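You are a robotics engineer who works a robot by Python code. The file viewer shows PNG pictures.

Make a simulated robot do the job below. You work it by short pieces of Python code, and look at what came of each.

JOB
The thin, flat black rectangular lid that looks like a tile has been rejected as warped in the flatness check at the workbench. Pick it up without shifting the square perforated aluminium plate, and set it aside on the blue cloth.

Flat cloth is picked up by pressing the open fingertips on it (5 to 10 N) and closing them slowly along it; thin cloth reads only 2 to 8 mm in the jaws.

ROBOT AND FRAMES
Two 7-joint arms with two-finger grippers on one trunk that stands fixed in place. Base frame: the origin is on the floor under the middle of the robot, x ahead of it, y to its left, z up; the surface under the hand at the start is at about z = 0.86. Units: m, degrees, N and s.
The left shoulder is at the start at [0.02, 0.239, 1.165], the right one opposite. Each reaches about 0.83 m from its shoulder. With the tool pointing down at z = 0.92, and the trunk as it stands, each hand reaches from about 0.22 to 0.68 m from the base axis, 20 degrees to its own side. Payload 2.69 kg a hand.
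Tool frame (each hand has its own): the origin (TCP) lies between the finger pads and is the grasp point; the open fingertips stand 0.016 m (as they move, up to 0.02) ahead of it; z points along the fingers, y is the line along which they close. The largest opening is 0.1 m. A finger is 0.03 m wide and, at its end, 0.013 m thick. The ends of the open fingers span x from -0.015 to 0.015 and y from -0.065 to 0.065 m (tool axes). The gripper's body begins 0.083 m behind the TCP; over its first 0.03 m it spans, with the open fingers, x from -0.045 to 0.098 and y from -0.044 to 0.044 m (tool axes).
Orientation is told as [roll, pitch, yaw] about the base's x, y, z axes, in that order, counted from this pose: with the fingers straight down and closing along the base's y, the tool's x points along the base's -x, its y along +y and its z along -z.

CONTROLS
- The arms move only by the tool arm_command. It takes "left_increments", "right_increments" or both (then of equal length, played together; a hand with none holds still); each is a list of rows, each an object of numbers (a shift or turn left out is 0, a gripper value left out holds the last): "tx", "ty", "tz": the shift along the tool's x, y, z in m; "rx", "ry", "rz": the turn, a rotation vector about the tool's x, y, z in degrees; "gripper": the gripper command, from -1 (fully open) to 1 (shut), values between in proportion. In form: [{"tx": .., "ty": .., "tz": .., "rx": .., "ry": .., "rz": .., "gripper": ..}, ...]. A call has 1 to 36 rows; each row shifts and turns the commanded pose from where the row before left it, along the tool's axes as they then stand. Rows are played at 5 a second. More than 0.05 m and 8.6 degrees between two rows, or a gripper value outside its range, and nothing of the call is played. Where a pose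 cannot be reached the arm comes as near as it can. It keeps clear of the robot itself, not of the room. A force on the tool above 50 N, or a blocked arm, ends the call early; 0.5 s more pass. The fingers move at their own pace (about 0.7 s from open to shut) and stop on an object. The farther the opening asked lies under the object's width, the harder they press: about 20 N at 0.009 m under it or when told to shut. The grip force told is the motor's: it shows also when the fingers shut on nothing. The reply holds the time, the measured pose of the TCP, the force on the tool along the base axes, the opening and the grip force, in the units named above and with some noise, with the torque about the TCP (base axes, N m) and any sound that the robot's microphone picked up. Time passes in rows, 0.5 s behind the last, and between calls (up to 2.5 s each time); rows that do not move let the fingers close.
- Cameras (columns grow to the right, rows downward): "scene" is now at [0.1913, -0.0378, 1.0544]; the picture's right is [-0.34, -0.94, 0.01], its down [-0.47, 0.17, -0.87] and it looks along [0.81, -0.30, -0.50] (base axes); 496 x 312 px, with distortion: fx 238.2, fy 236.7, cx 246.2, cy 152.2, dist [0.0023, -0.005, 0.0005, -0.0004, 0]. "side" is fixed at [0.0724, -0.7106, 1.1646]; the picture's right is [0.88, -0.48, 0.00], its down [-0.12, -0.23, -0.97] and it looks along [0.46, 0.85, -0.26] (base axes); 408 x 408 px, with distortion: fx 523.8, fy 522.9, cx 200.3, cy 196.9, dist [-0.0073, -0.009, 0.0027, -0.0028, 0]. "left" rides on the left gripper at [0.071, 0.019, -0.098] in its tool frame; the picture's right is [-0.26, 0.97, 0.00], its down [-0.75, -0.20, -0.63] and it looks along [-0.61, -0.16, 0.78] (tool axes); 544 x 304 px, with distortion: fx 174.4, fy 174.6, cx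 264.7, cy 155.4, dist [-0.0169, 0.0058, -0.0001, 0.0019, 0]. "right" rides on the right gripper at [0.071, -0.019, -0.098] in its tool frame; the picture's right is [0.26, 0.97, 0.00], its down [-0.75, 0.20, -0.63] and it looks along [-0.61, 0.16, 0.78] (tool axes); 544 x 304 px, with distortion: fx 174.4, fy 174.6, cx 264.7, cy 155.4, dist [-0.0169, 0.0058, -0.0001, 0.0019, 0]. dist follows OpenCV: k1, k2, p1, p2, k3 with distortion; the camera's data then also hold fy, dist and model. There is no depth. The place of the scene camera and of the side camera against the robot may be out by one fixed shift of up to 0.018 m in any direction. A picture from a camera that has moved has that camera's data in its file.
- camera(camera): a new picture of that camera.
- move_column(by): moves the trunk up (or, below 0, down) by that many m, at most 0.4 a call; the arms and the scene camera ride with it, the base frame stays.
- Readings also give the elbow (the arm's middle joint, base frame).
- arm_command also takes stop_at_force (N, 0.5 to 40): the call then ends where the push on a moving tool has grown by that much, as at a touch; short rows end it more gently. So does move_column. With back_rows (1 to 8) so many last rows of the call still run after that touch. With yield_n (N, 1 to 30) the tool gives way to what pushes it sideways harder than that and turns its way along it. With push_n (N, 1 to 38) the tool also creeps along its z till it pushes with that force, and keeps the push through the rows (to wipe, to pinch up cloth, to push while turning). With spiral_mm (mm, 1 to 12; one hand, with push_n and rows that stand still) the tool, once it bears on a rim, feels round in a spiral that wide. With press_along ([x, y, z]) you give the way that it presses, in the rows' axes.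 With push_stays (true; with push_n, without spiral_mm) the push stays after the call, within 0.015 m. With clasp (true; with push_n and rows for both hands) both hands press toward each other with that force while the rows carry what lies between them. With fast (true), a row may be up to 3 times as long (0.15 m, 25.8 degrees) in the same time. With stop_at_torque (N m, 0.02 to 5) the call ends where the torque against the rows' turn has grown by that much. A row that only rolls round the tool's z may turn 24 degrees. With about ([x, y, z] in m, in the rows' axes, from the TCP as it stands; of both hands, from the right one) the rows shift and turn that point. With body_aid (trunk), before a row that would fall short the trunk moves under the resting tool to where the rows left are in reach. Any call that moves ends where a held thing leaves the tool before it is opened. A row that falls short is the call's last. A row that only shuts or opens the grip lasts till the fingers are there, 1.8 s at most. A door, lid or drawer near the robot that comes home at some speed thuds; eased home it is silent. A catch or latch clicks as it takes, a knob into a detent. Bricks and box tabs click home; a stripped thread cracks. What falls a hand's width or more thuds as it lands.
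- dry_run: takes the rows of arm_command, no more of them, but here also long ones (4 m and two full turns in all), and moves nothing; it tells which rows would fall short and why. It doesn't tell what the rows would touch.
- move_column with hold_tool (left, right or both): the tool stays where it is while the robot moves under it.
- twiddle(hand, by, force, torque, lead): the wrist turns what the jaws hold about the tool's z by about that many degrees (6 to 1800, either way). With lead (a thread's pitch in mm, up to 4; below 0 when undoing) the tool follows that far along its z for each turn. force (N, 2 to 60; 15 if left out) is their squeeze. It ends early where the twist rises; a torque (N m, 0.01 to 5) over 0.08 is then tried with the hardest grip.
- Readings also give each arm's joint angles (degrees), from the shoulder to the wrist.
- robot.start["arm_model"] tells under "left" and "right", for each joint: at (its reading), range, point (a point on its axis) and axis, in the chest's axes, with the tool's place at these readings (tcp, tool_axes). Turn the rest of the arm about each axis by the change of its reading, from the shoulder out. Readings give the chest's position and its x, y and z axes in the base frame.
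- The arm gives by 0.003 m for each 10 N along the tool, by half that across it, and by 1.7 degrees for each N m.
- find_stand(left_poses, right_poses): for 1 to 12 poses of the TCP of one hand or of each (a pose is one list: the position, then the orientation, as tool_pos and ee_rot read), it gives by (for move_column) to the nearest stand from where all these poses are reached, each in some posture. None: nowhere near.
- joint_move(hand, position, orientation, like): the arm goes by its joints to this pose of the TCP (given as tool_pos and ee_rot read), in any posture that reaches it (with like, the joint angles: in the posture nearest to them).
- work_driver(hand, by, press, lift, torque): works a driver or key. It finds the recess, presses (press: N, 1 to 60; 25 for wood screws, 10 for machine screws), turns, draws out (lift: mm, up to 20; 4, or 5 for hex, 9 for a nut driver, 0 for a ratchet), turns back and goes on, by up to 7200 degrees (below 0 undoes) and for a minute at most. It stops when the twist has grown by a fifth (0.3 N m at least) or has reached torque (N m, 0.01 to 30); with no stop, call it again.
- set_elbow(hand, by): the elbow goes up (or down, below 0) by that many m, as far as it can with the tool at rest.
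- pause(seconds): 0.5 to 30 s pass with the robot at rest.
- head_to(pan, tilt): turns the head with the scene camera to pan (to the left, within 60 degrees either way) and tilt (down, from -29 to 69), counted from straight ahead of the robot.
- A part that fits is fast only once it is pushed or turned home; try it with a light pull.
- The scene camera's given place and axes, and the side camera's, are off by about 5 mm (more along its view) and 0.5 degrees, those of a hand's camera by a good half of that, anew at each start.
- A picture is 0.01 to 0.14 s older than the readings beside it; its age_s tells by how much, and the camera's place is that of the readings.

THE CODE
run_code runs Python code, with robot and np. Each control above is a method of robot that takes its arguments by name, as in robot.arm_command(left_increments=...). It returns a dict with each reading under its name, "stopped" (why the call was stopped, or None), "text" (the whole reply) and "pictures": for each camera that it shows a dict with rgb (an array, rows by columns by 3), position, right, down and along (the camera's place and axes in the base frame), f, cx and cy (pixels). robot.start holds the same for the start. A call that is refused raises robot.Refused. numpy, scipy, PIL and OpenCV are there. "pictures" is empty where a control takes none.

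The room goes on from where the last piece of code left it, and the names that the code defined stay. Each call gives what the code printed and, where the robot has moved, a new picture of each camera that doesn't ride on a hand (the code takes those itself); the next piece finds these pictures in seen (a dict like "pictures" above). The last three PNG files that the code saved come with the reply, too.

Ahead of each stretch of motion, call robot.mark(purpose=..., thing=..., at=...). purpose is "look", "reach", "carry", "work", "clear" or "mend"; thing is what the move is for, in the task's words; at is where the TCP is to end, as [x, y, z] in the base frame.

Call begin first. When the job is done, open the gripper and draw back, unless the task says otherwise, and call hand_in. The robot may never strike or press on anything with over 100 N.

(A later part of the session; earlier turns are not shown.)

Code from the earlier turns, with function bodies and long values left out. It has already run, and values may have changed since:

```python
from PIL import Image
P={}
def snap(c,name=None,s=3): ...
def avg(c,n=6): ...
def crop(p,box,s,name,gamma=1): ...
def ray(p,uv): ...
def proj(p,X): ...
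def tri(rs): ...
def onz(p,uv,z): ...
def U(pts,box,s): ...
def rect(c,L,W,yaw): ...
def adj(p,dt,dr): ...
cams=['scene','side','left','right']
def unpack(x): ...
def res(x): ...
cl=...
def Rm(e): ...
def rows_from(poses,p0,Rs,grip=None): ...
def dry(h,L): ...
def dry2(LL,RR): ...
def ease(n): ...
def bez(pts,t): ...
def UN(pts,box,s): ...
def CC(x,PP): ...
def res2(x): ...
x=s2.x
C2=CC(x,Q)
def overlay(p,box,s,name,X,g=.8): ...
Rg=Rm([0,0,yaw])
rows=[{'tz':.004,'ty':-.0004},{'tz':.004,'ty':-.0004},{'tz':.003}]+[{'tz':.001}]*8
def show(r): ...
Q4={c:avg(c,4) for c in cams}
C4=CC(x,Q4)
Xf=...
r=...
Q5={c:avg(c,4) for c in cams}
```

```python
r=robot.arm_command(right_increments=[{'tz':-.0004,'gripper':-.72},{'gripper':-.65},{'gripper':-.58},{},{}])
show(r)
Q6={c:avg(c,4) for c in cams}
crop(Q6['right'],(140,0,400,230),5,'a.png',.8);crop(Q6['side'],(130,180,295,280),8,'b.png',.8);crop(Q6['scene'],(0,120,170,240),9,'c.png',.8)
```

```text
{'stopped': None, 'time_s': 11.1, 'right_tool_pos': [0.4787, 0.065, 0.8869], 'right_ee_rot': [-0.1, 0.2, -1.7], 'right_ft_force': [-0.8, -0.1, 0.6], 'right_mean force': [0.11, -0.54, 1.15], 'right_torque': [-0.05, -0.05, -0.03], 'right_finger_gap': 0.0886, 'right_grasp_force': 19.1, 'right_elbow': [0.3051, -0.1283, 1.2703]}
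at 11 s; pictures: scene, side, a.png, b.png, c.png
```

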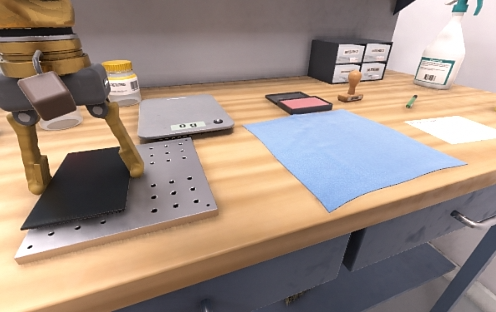

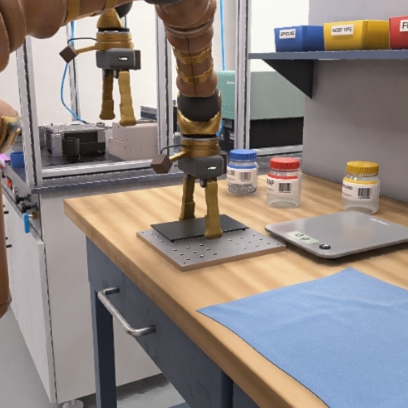

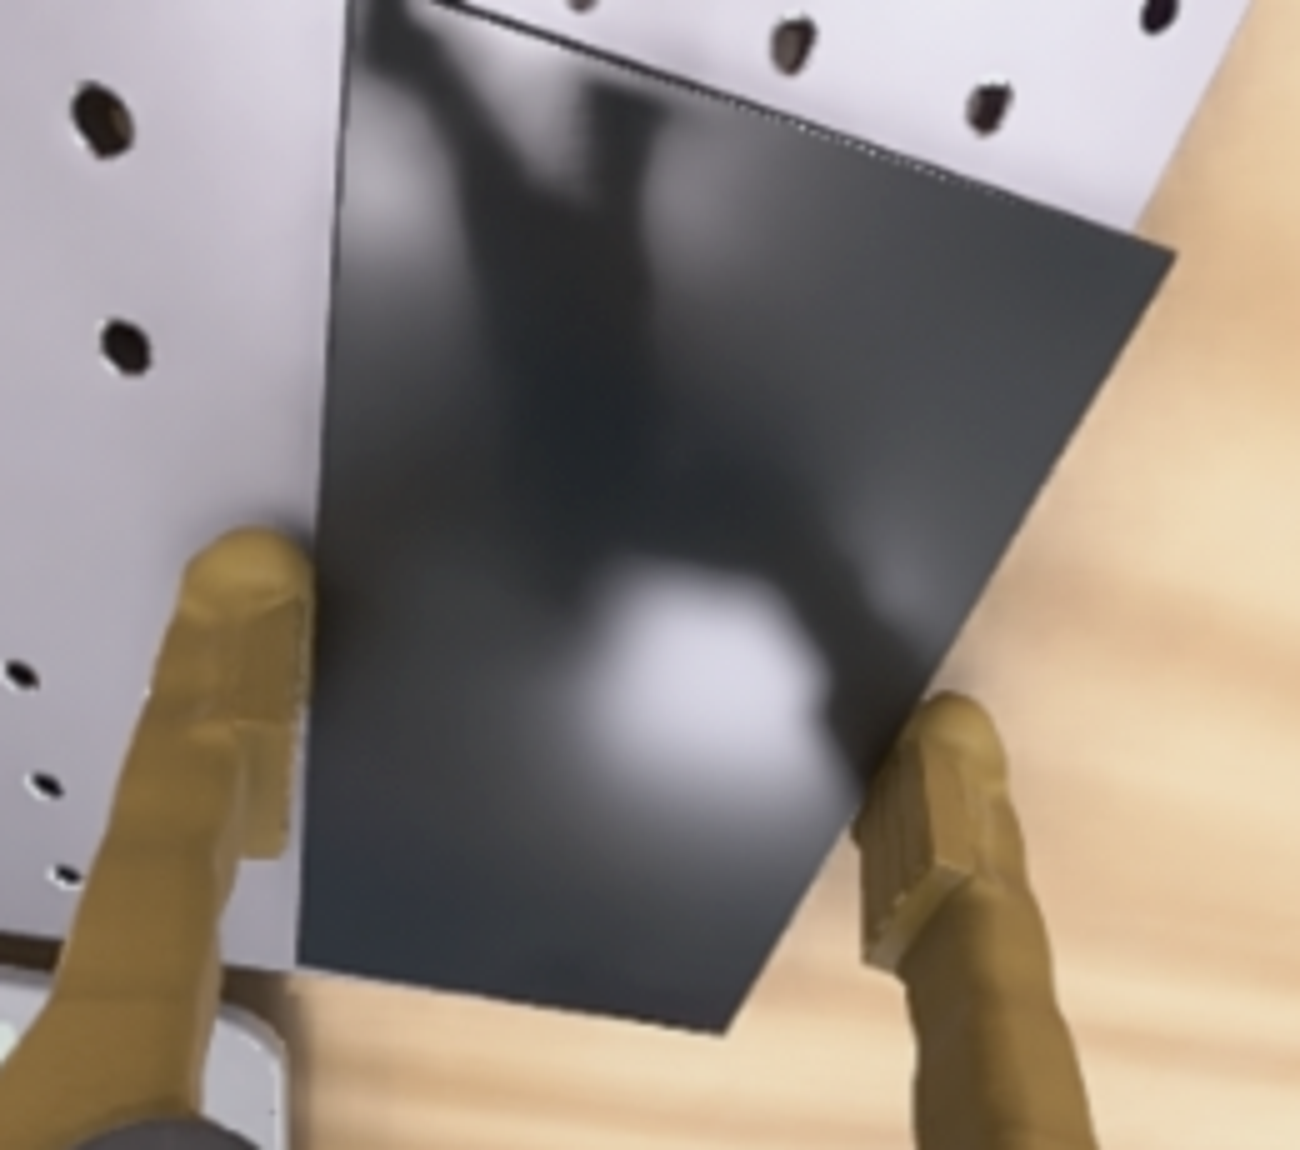

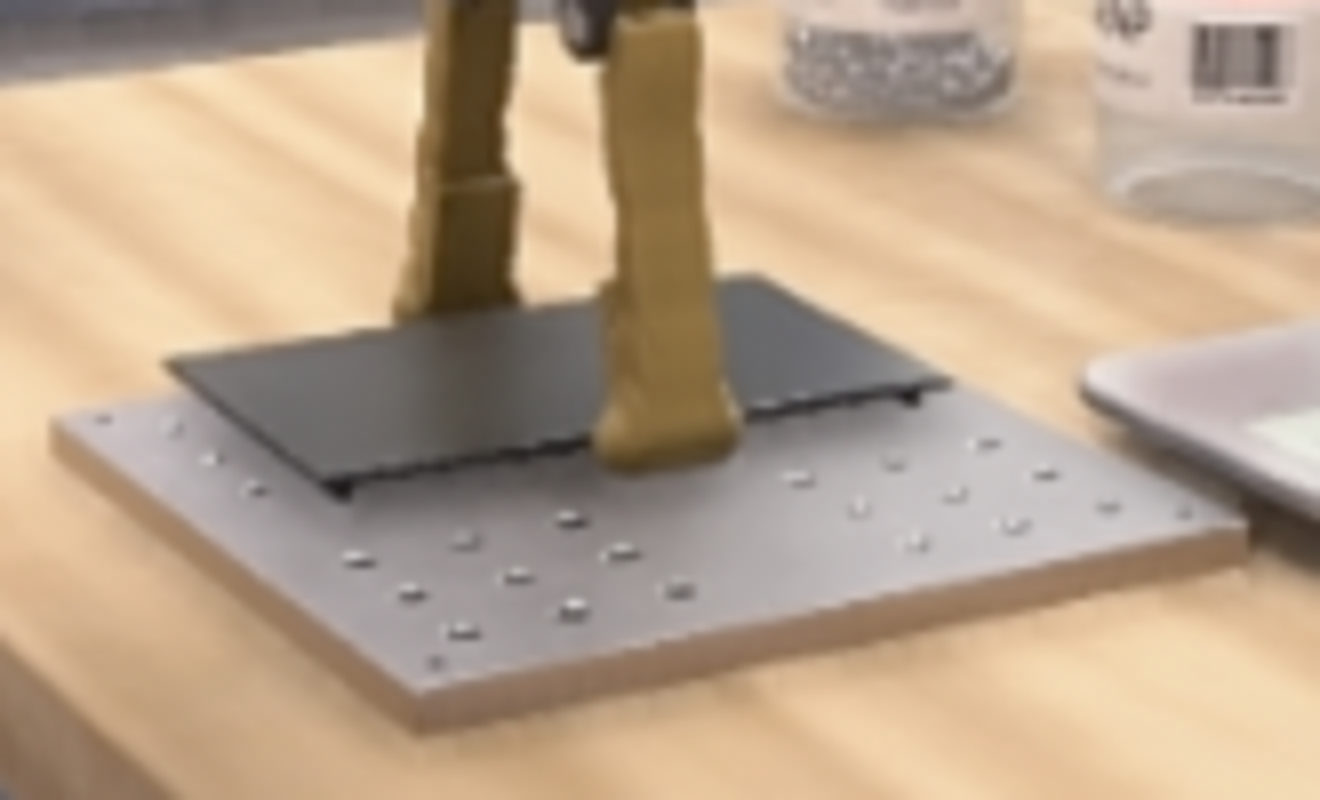

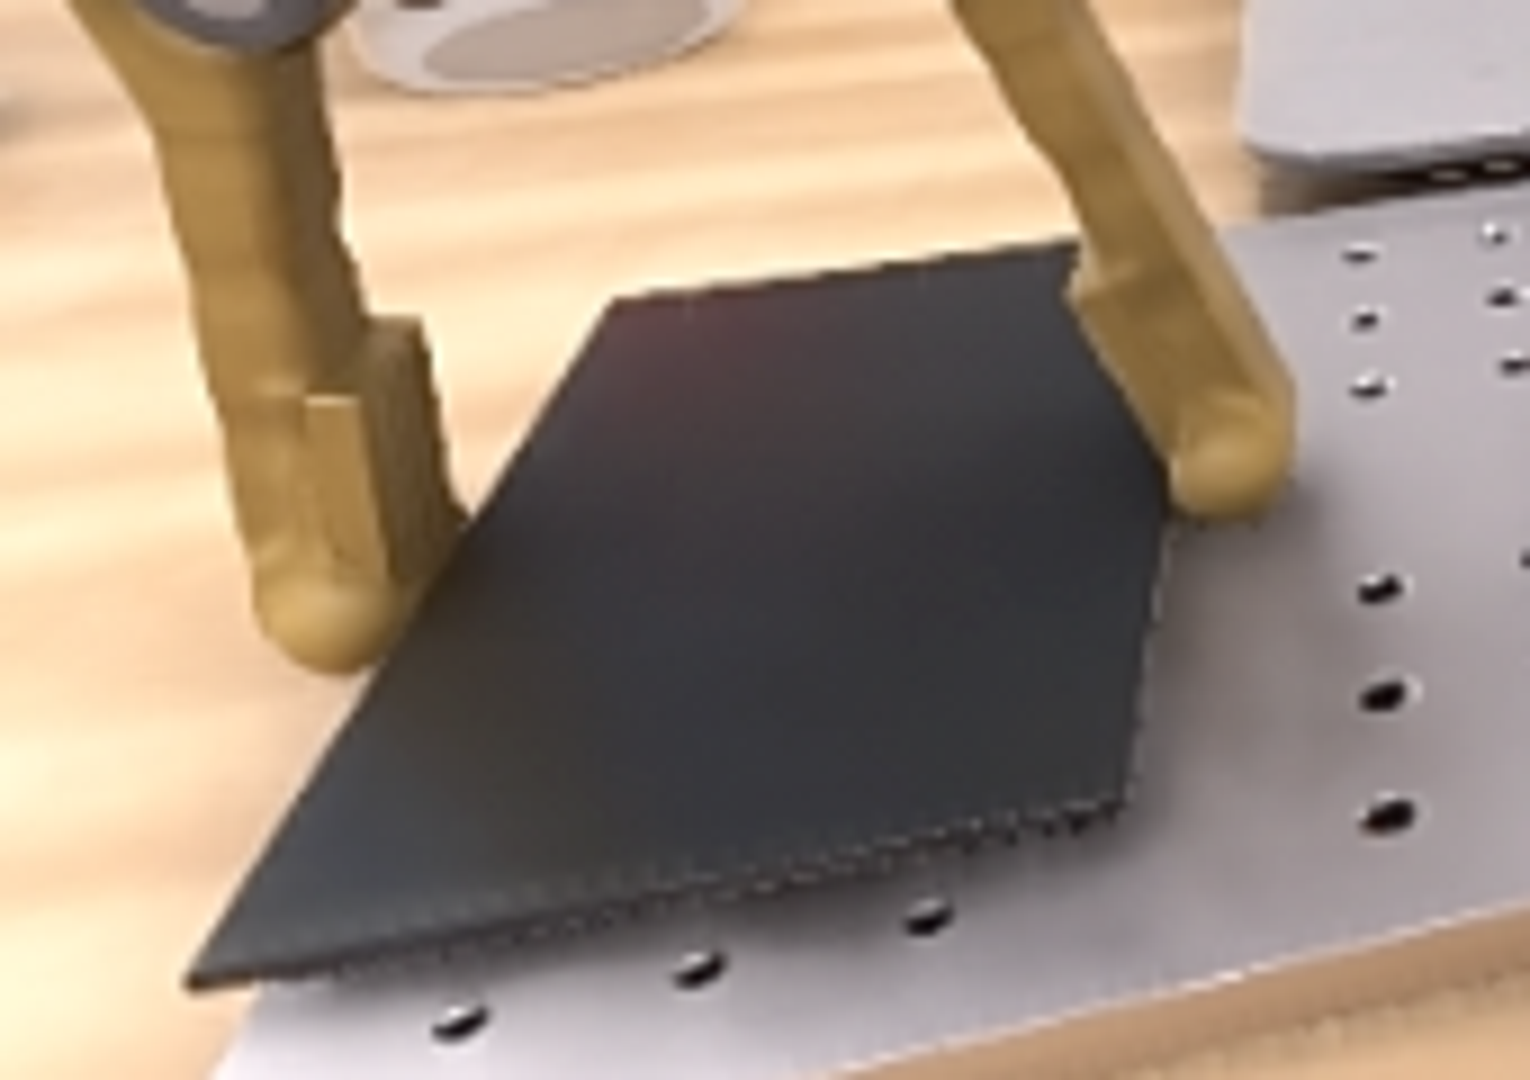

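```python
robot.mark(purpose='carry',thing='black lid',at=[.479,-.308,.879])
r=robot.arm_command(right_increments=[{'tz':-v} for v in(.002,.005,.008,.009,.006)])
show(r)
Q7={c:avg(c,3) for c in cams}
crop(Q7['right'],(140,0,400,230),4,'a.png',.8);crop(Q7['side'],(130,170,295,280),8,'b.png',.8)
C1=CC(x,P)
for i in range(4): print('cloth',*tri([ray(C1[c],cl[c][i]) for c in cl if cl[c][i][0]>0]))
```

```text
{'stopped': None, 'time_s': 12.8, 'right_tool_pos': [0.4771, 0.0647, 0.918], 'right_ee_rot': [0.0, 0.2, -1.7], 'right_ft_force': [0.2, -0.9, -0.7], 'right_torque': [-0.02, 0.02, -0.01], 'right_finger_gap': 0.0886, 'right_grasp_force': 19.1, 'right_elbow': [0.2974, -0.1313, 1.2899]}
cloth [ 0.3411 -0.1836  0.8616] [0.0006, 0.001, 0.0014, 0.0005]
cloth [ 0.3549 -0.4422  0.8613] [0.0012, 0.002, 0.0022]
cloth [ 0.6171 -0.4295  0.8615] [0.0011, 0.0011]
cloth [ 0.6018 -0.1736  0.8622] [0.0004, 0.0011, 0.0012]
at 13 s; pictures: scene, side, a.png, b.png
```

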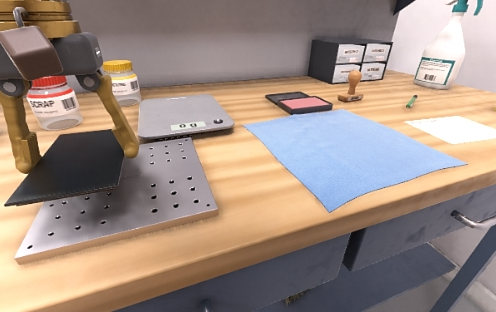

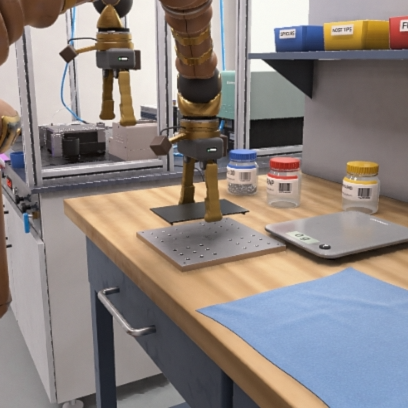

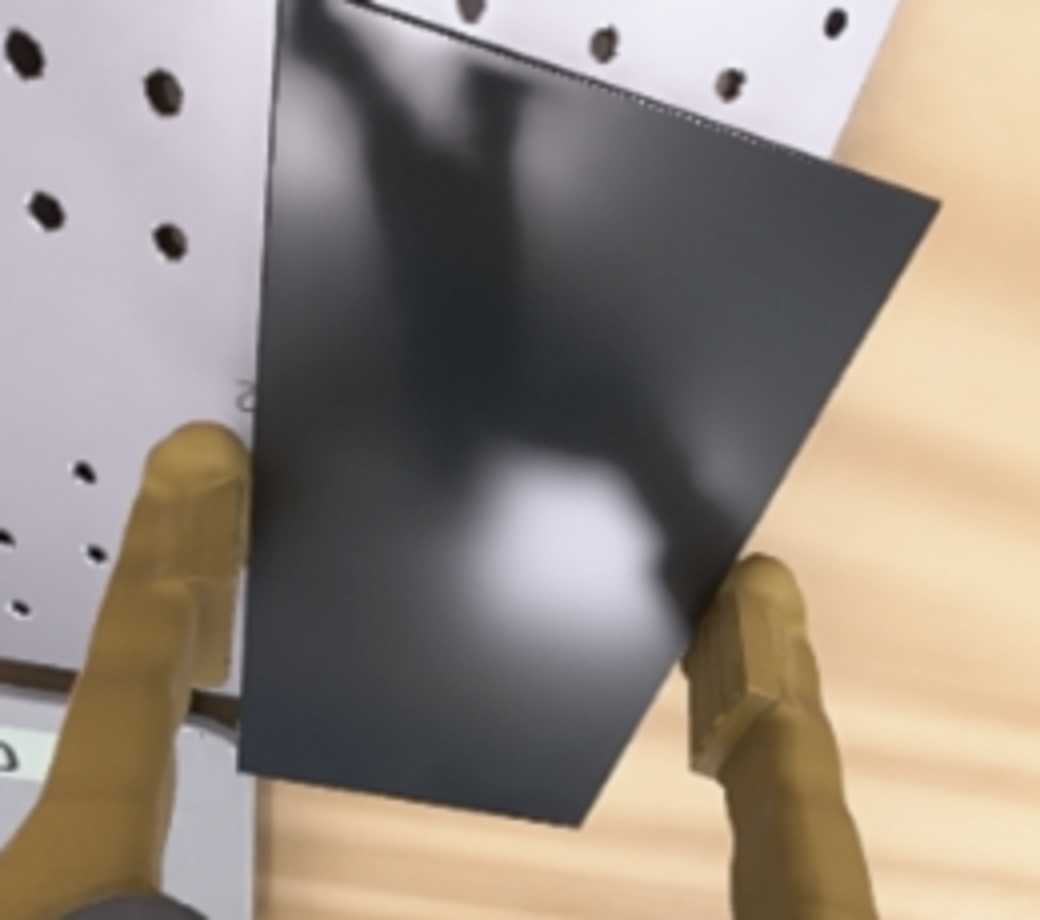

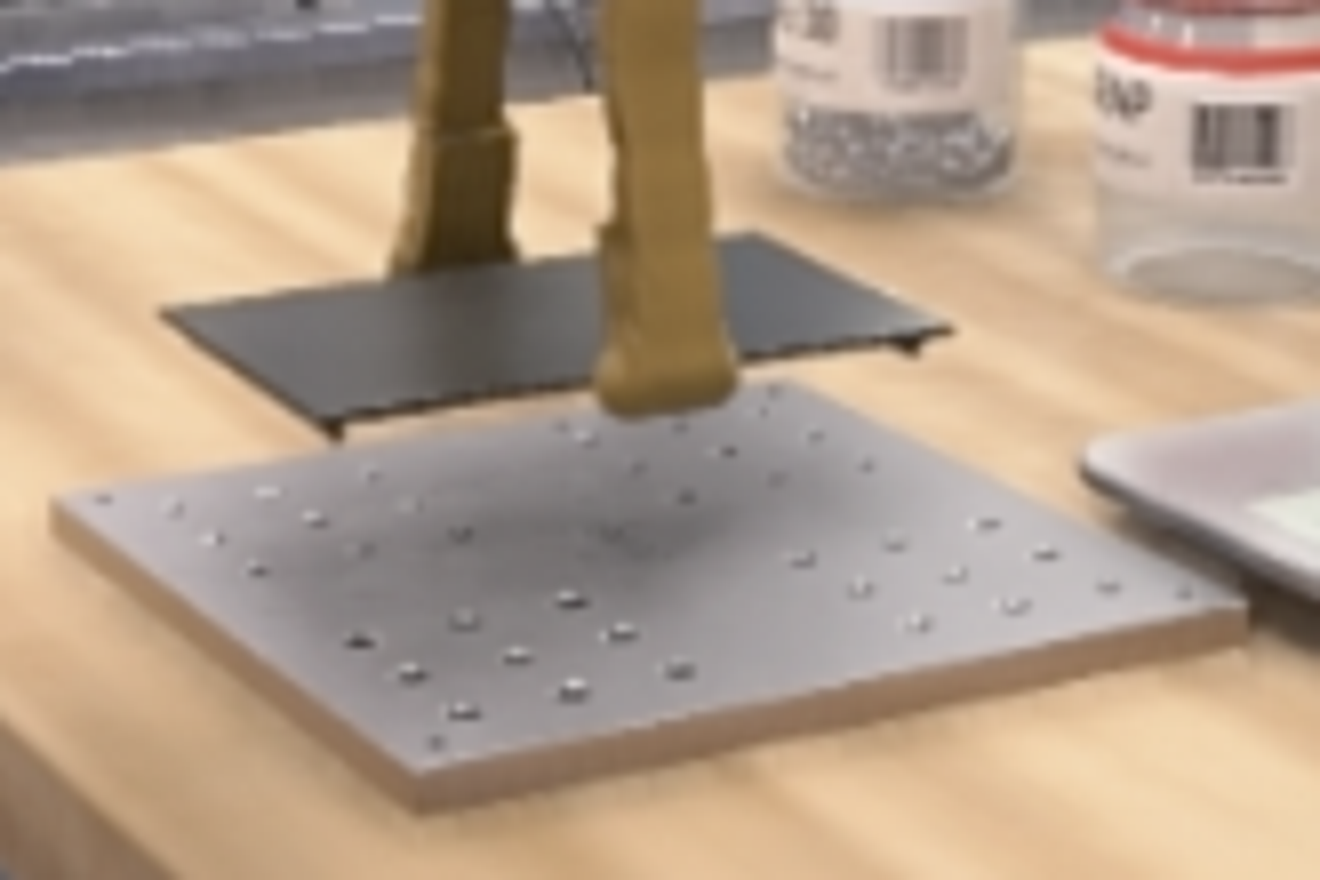

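```python
p0=np.array([.4778,.0647,.9173]);p1=np.array([.479,-.307,.891])
RP=[(bez([p0,[.478,0,.94],[.479,-.307,.955],p1],t),Rg) for t in ease(19)]
rows=rows_from(RP,p0,Rg)
d=robot.dry_run(right_increments=rows+[{'tz':.018}])['text'];print(d,max(np.linalg.norm([q['tx'],q['ty'],q['tz']]) for q in rows))
if 'every row' in d:
    r=robot.arm_command(right_increments=rows);show(r)
    sc=robot.camera(camera='scene')['pictures']['scene']['rgb'].astype(int)
    blue=lambda a:(a[...,2].astype(int)-a[...,0].astype(int)>40)
    b0=blue(P['scene']['rgb']);b1=blue(sc);newblue=int((b1&~b0)[100:220].sum());print('new blue px',newblue)
    if r['stopped'] is None and r['right_finger_gap']>.085 and newblue<150:
        r=robot.arm_command(right_increments=[{'tz':.004},{'tz':.003},{'tz':.002}]+[{'tz':.001}]*9,stop_at_force=2.0);show(r)
    Q8={c:avg(c,3) for c in cams}
    crop(Q8['right'],(0,0,544,304),3,'a.png',.8);crop(Q8['side'],(208,240,408,408),6,'b.png',.8);crop(Q8['scene'],(230,70,480,220),6,'c.png',.8)
```

```text
every row is in reach 0.040087624584359965
{'stopped': None, 'time_s': 17.0, 'right_tool_pos': [0.4788, -0.3086, 0.8905], 'right_ee_rot': [0.0, -0.1, -1.7], 'right_ft_force': [-1.0, 0.2, -0.8], 'right_torque': [0.0, 0.02, -0.01], 'right_finger_gap': 0.0886, 'right_grasp_force': 19.3, 'right_elbow': [0.2664, -0.3876, 1.316]}
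new blue px 58
{'stopped': "stopped in row 8 (right hand): the force on the tool changed by as much as was asked; the commanded pose now lies on the row's line, as far along as the tool got", 'time_s': 19.1, 'right_tool_pos': [0.4788, -0.3077, 0.8796], 'right_ee_rot': [0.0, -0.1, -1.7], 'right_ft_force': [-0.5, 0.1, 0.2], 'right_torque': [-0.03, 0.0, -0.03], 'right_finger_gap': 0.0886, 'right_grasp_force': 18.8, 'right_elbow': [0.2697, -0.3881, 1.3074]}
at 19 s; pictures: scene, side, a.png, b.png, c.png
```

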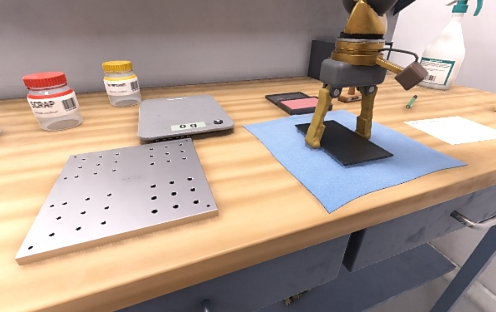

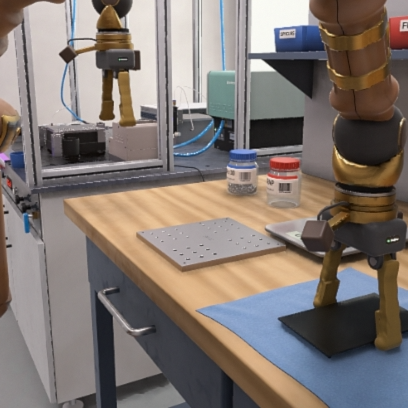

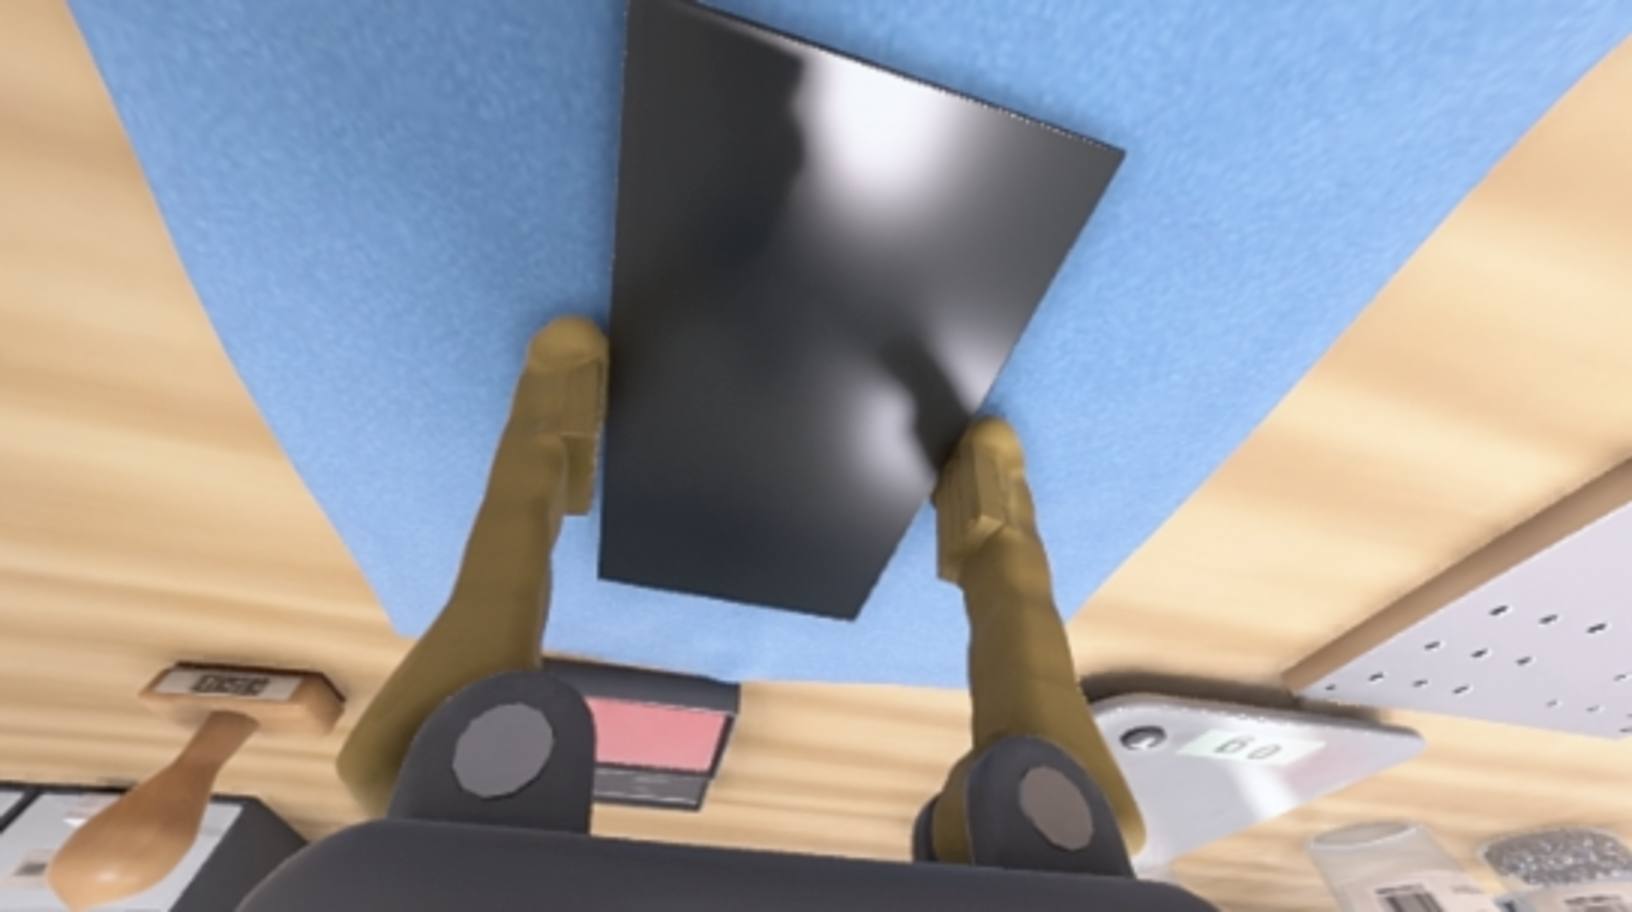

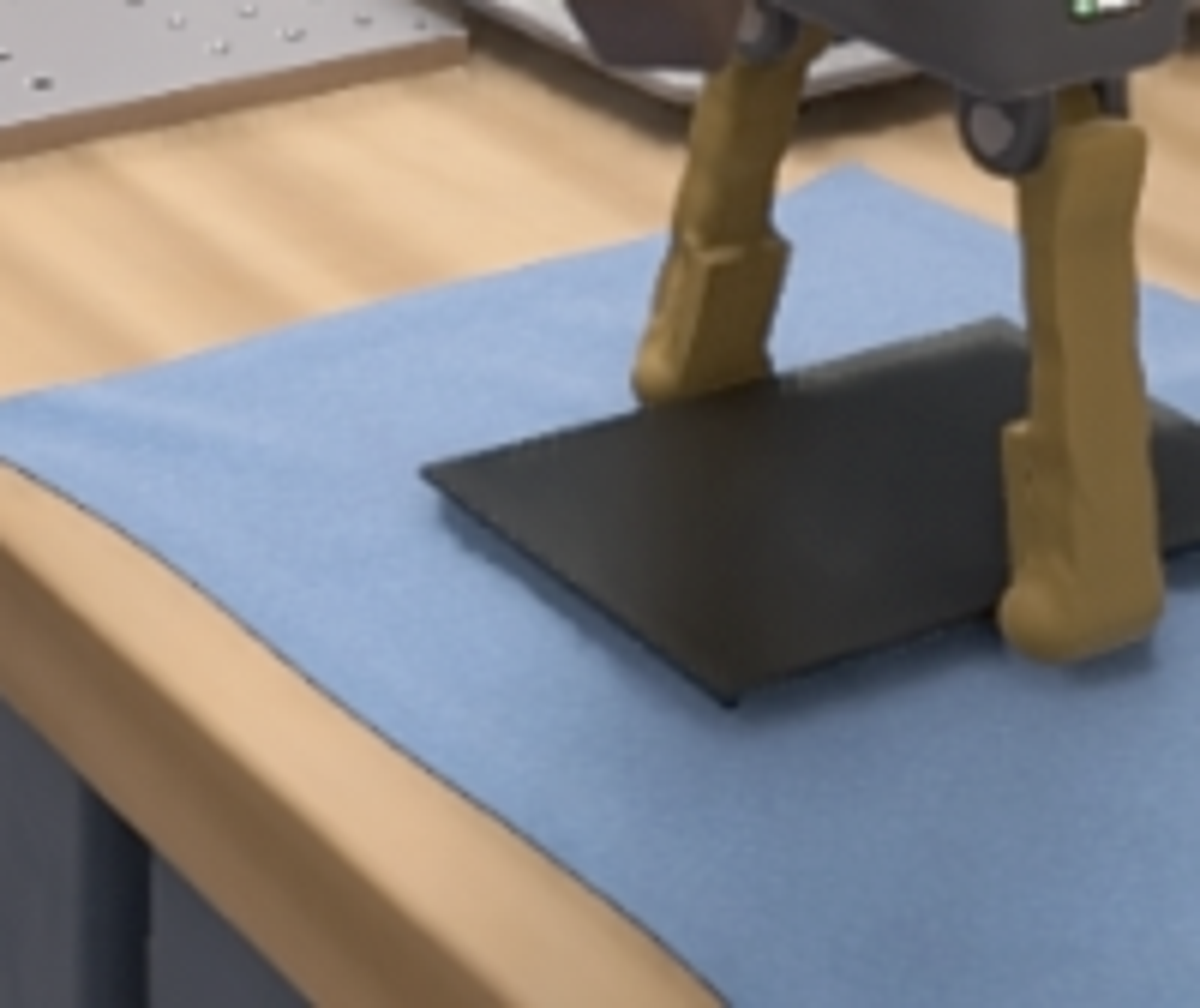

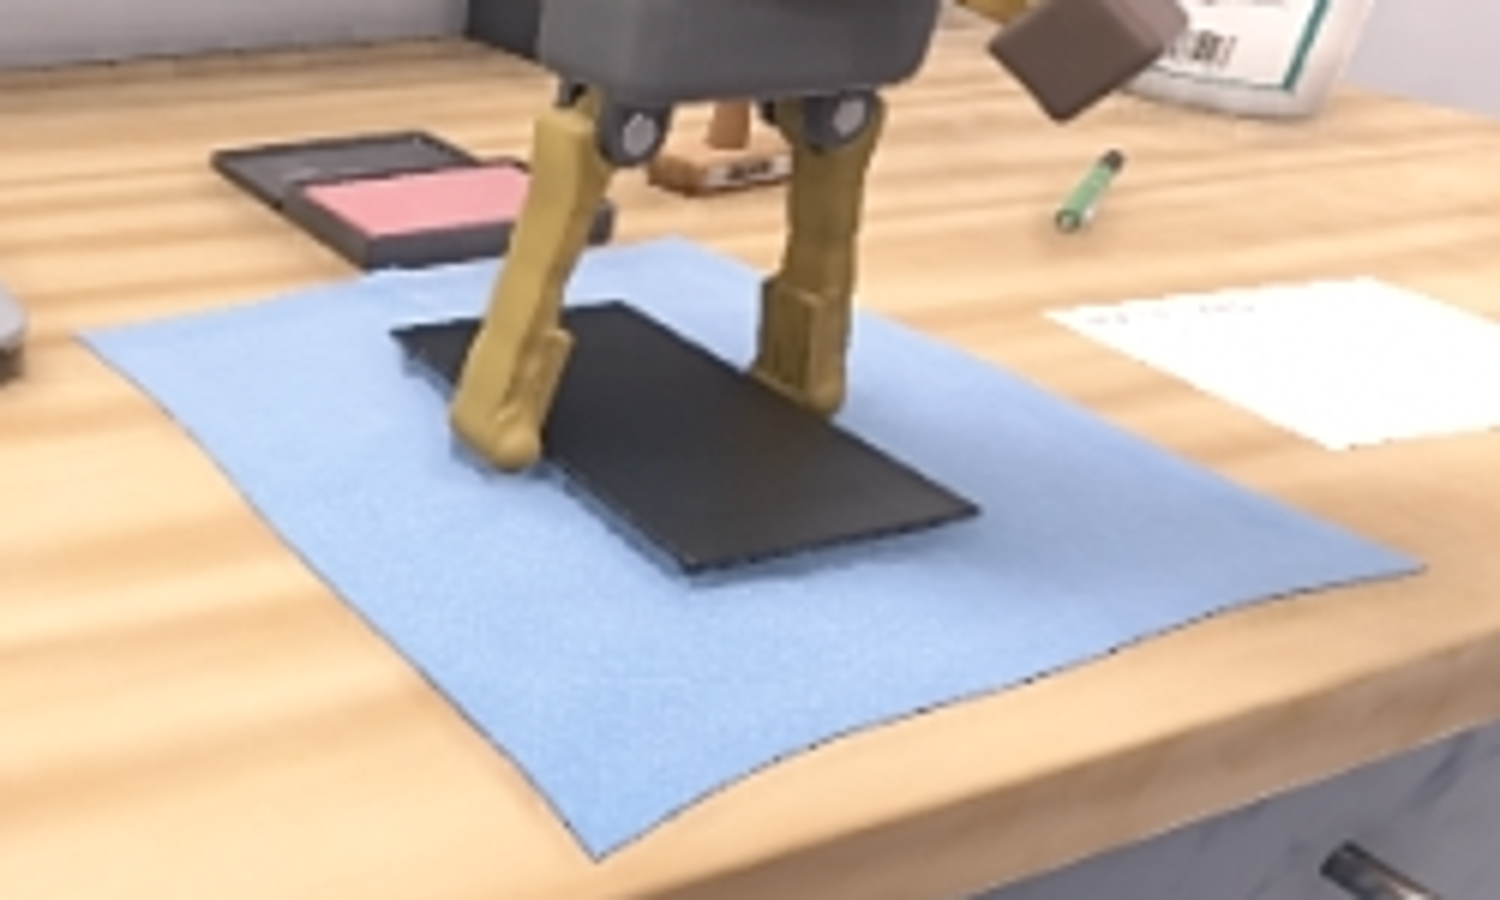

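```python
p0=np.array(r['right_tool_pos']);p1=np.array([.44,-.30,1.02])
robot.mark(purpose='clear',thing='black lid',at=list(map(float,p1)))
RP=[(bez([p0,p0+[0,0,.09],p1],t),Rg) for t in ease(8)]
rows=[{'gripper':-.8},{'gripper':-1},{}]+rows_from(RP,p0,Rg)
r=robot.arm_command(right_increments=rows);print(r['text'])
Q9={c:avg(c,4) for c in cams}
crop(Q9['right'],(0,0,544,304),3,'a.png',.9);crop(Q9['scene'],(0,0,496,312),3,'b.png')
D=[np.clip(np.abs(Q9[c]['rgb'].astype(int)-P[c]['rgb'])*3,0,255).astype(np.uint8) for c in('scene','side')]
im=np.zeros((408,904,3),np.uint8);im[:312,:496]=D[0];im[:,496:]=D[1]
Image.fromarray(im).resize((1808,816)).save('c.png')
```

```text
time_s: 21.7
left_tool_pos: [0.3976, 0.2385, 1.0588]
left_ee_rot: [0.1, 0.1, 0.0]
left_ft_force: [-1.0, -0.9, -0.5]
left_torque: [0.0, -0.01, -0.04]
left_finger_gap: 0.0999
left_grasp_force: 0.0
left_joint angles: [160.6, 17.0, 12.1, 118.1, -27.4, -47.9, 25.2]
left_elbow: [0.1503, 0.3299, 1.4475]
right_tool_pos: [0.4401, -0.2995, 1.0184]
right_ee_rot: [0.0, -0.1, -1.7]
right_ft_force: [-0.5, 0.0, -0.2]
right_torque: [0.02, 0.02, -0.01]
right_finger_gap: 0.1002
right_grasp_force: 0.0
right_joint angles: [148.9, 33.1, 16.7, 108.9, -47.2, -54.1, 31.6]
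right_elbow: [0.1858, -0.4099, 1.3845]
right joints allow a turn about the tool's z of: [210.0, -210.0]
trunk travel left (down, up): [-0.392, 0.298]
chest position: [0.02, -0.0006, 1.1644]
chest axes: [[0.9999, 0.0, -0.0172], [0.0, 1.0, 0.0], [0.0172, 0.0, 0.9999]]
head pan, tilt: [-20.1, 28.9]
at 22 s; pictures: scene, side, a.png, b.png, c.png
```

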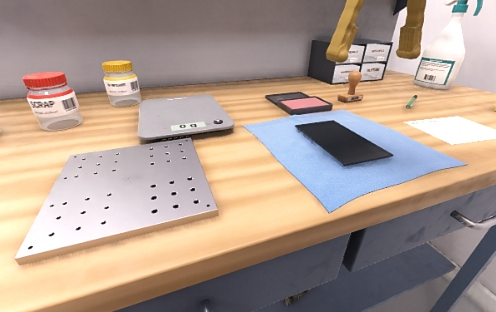

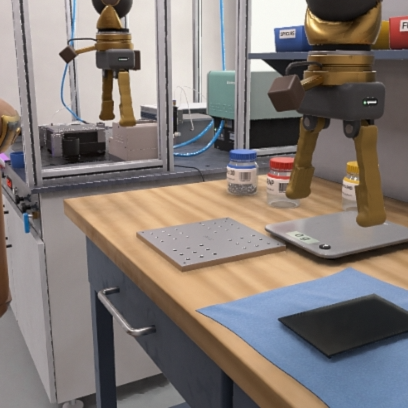

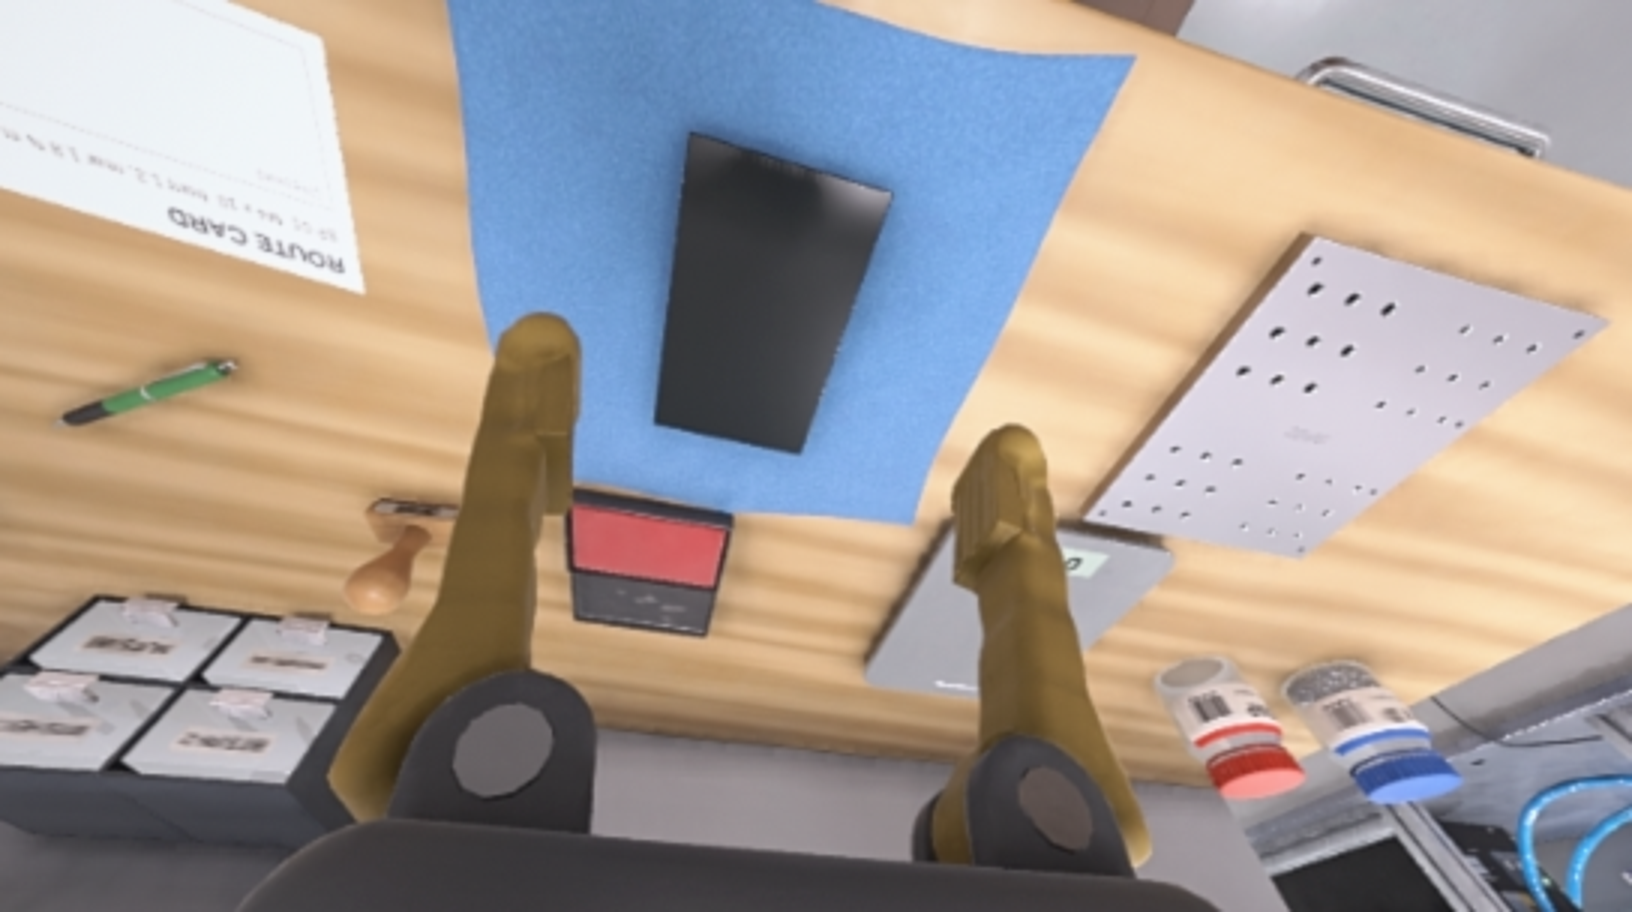

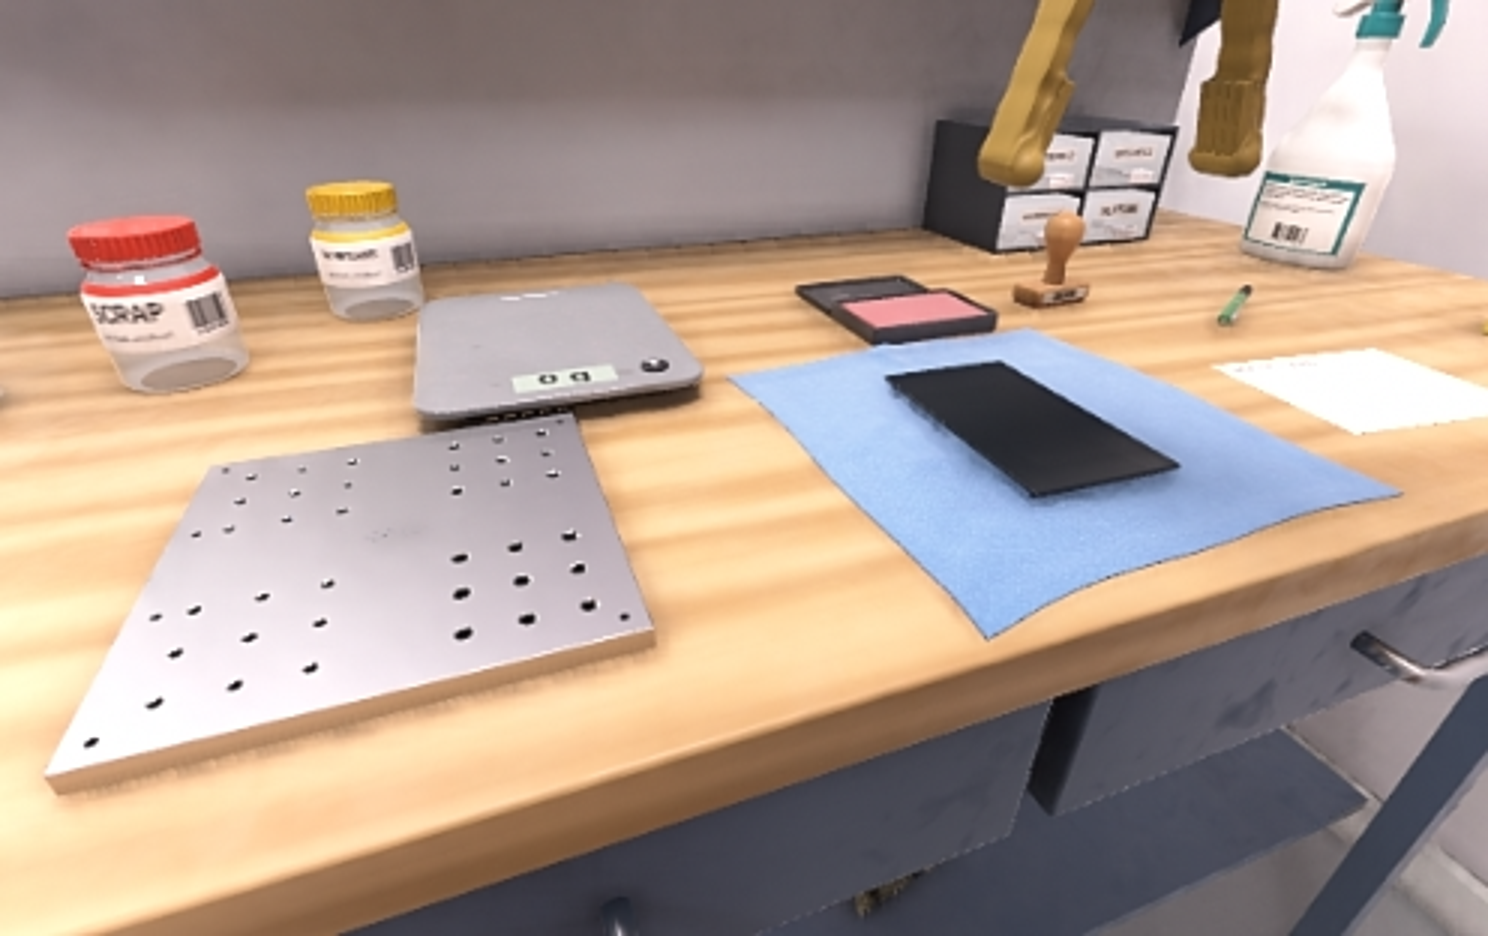

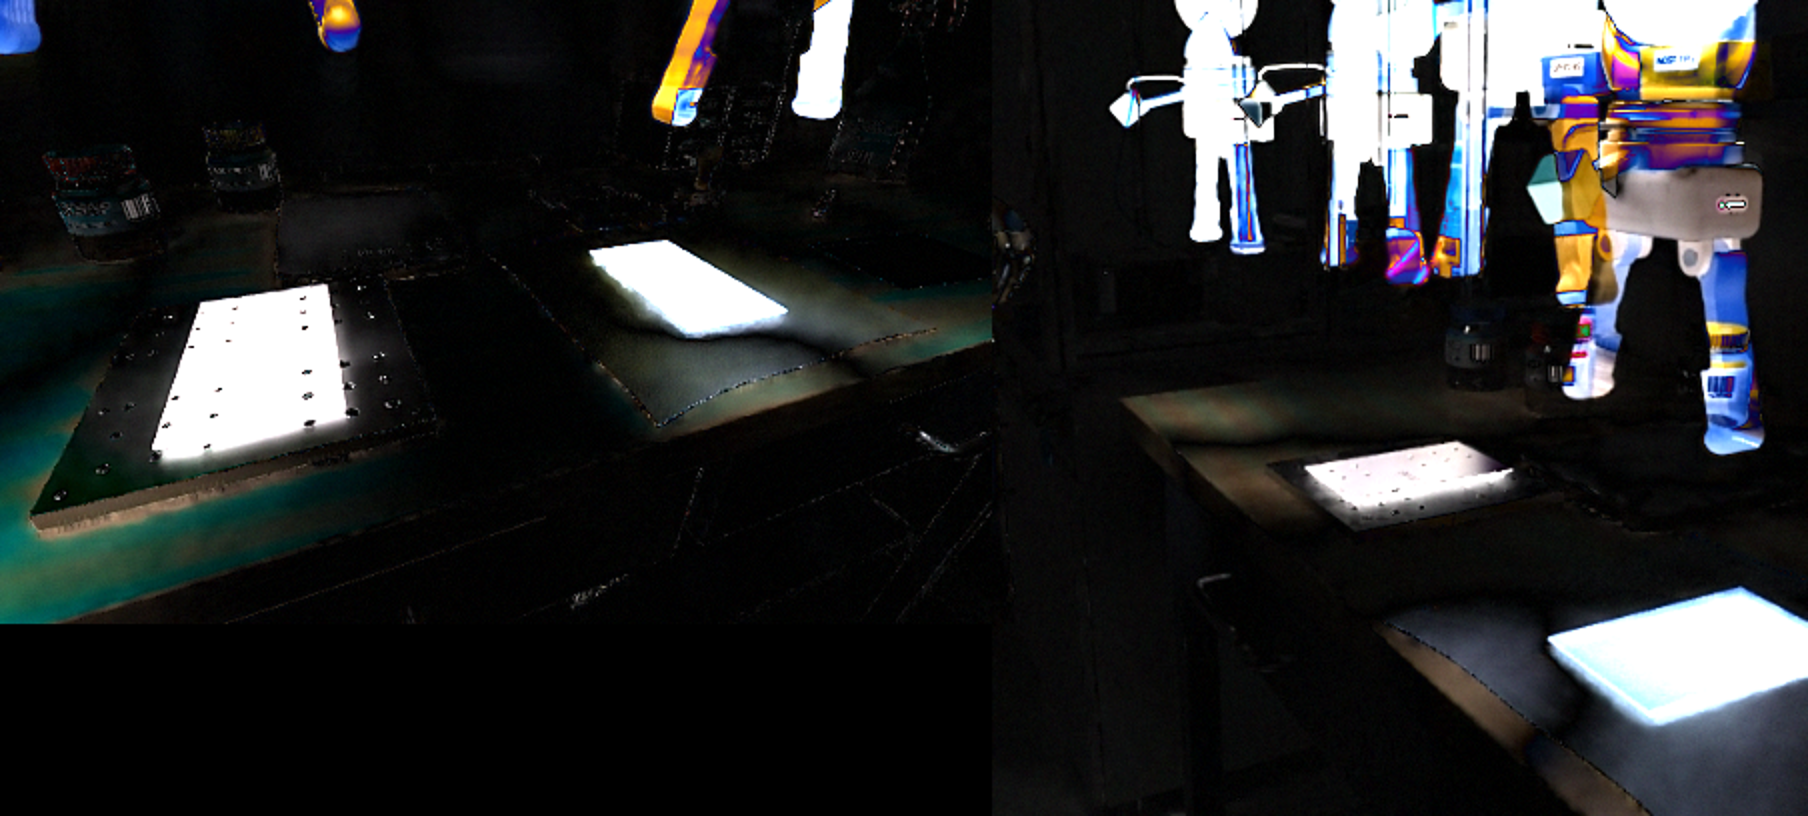

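Request:
hand_in()

```text
Handed in.
```

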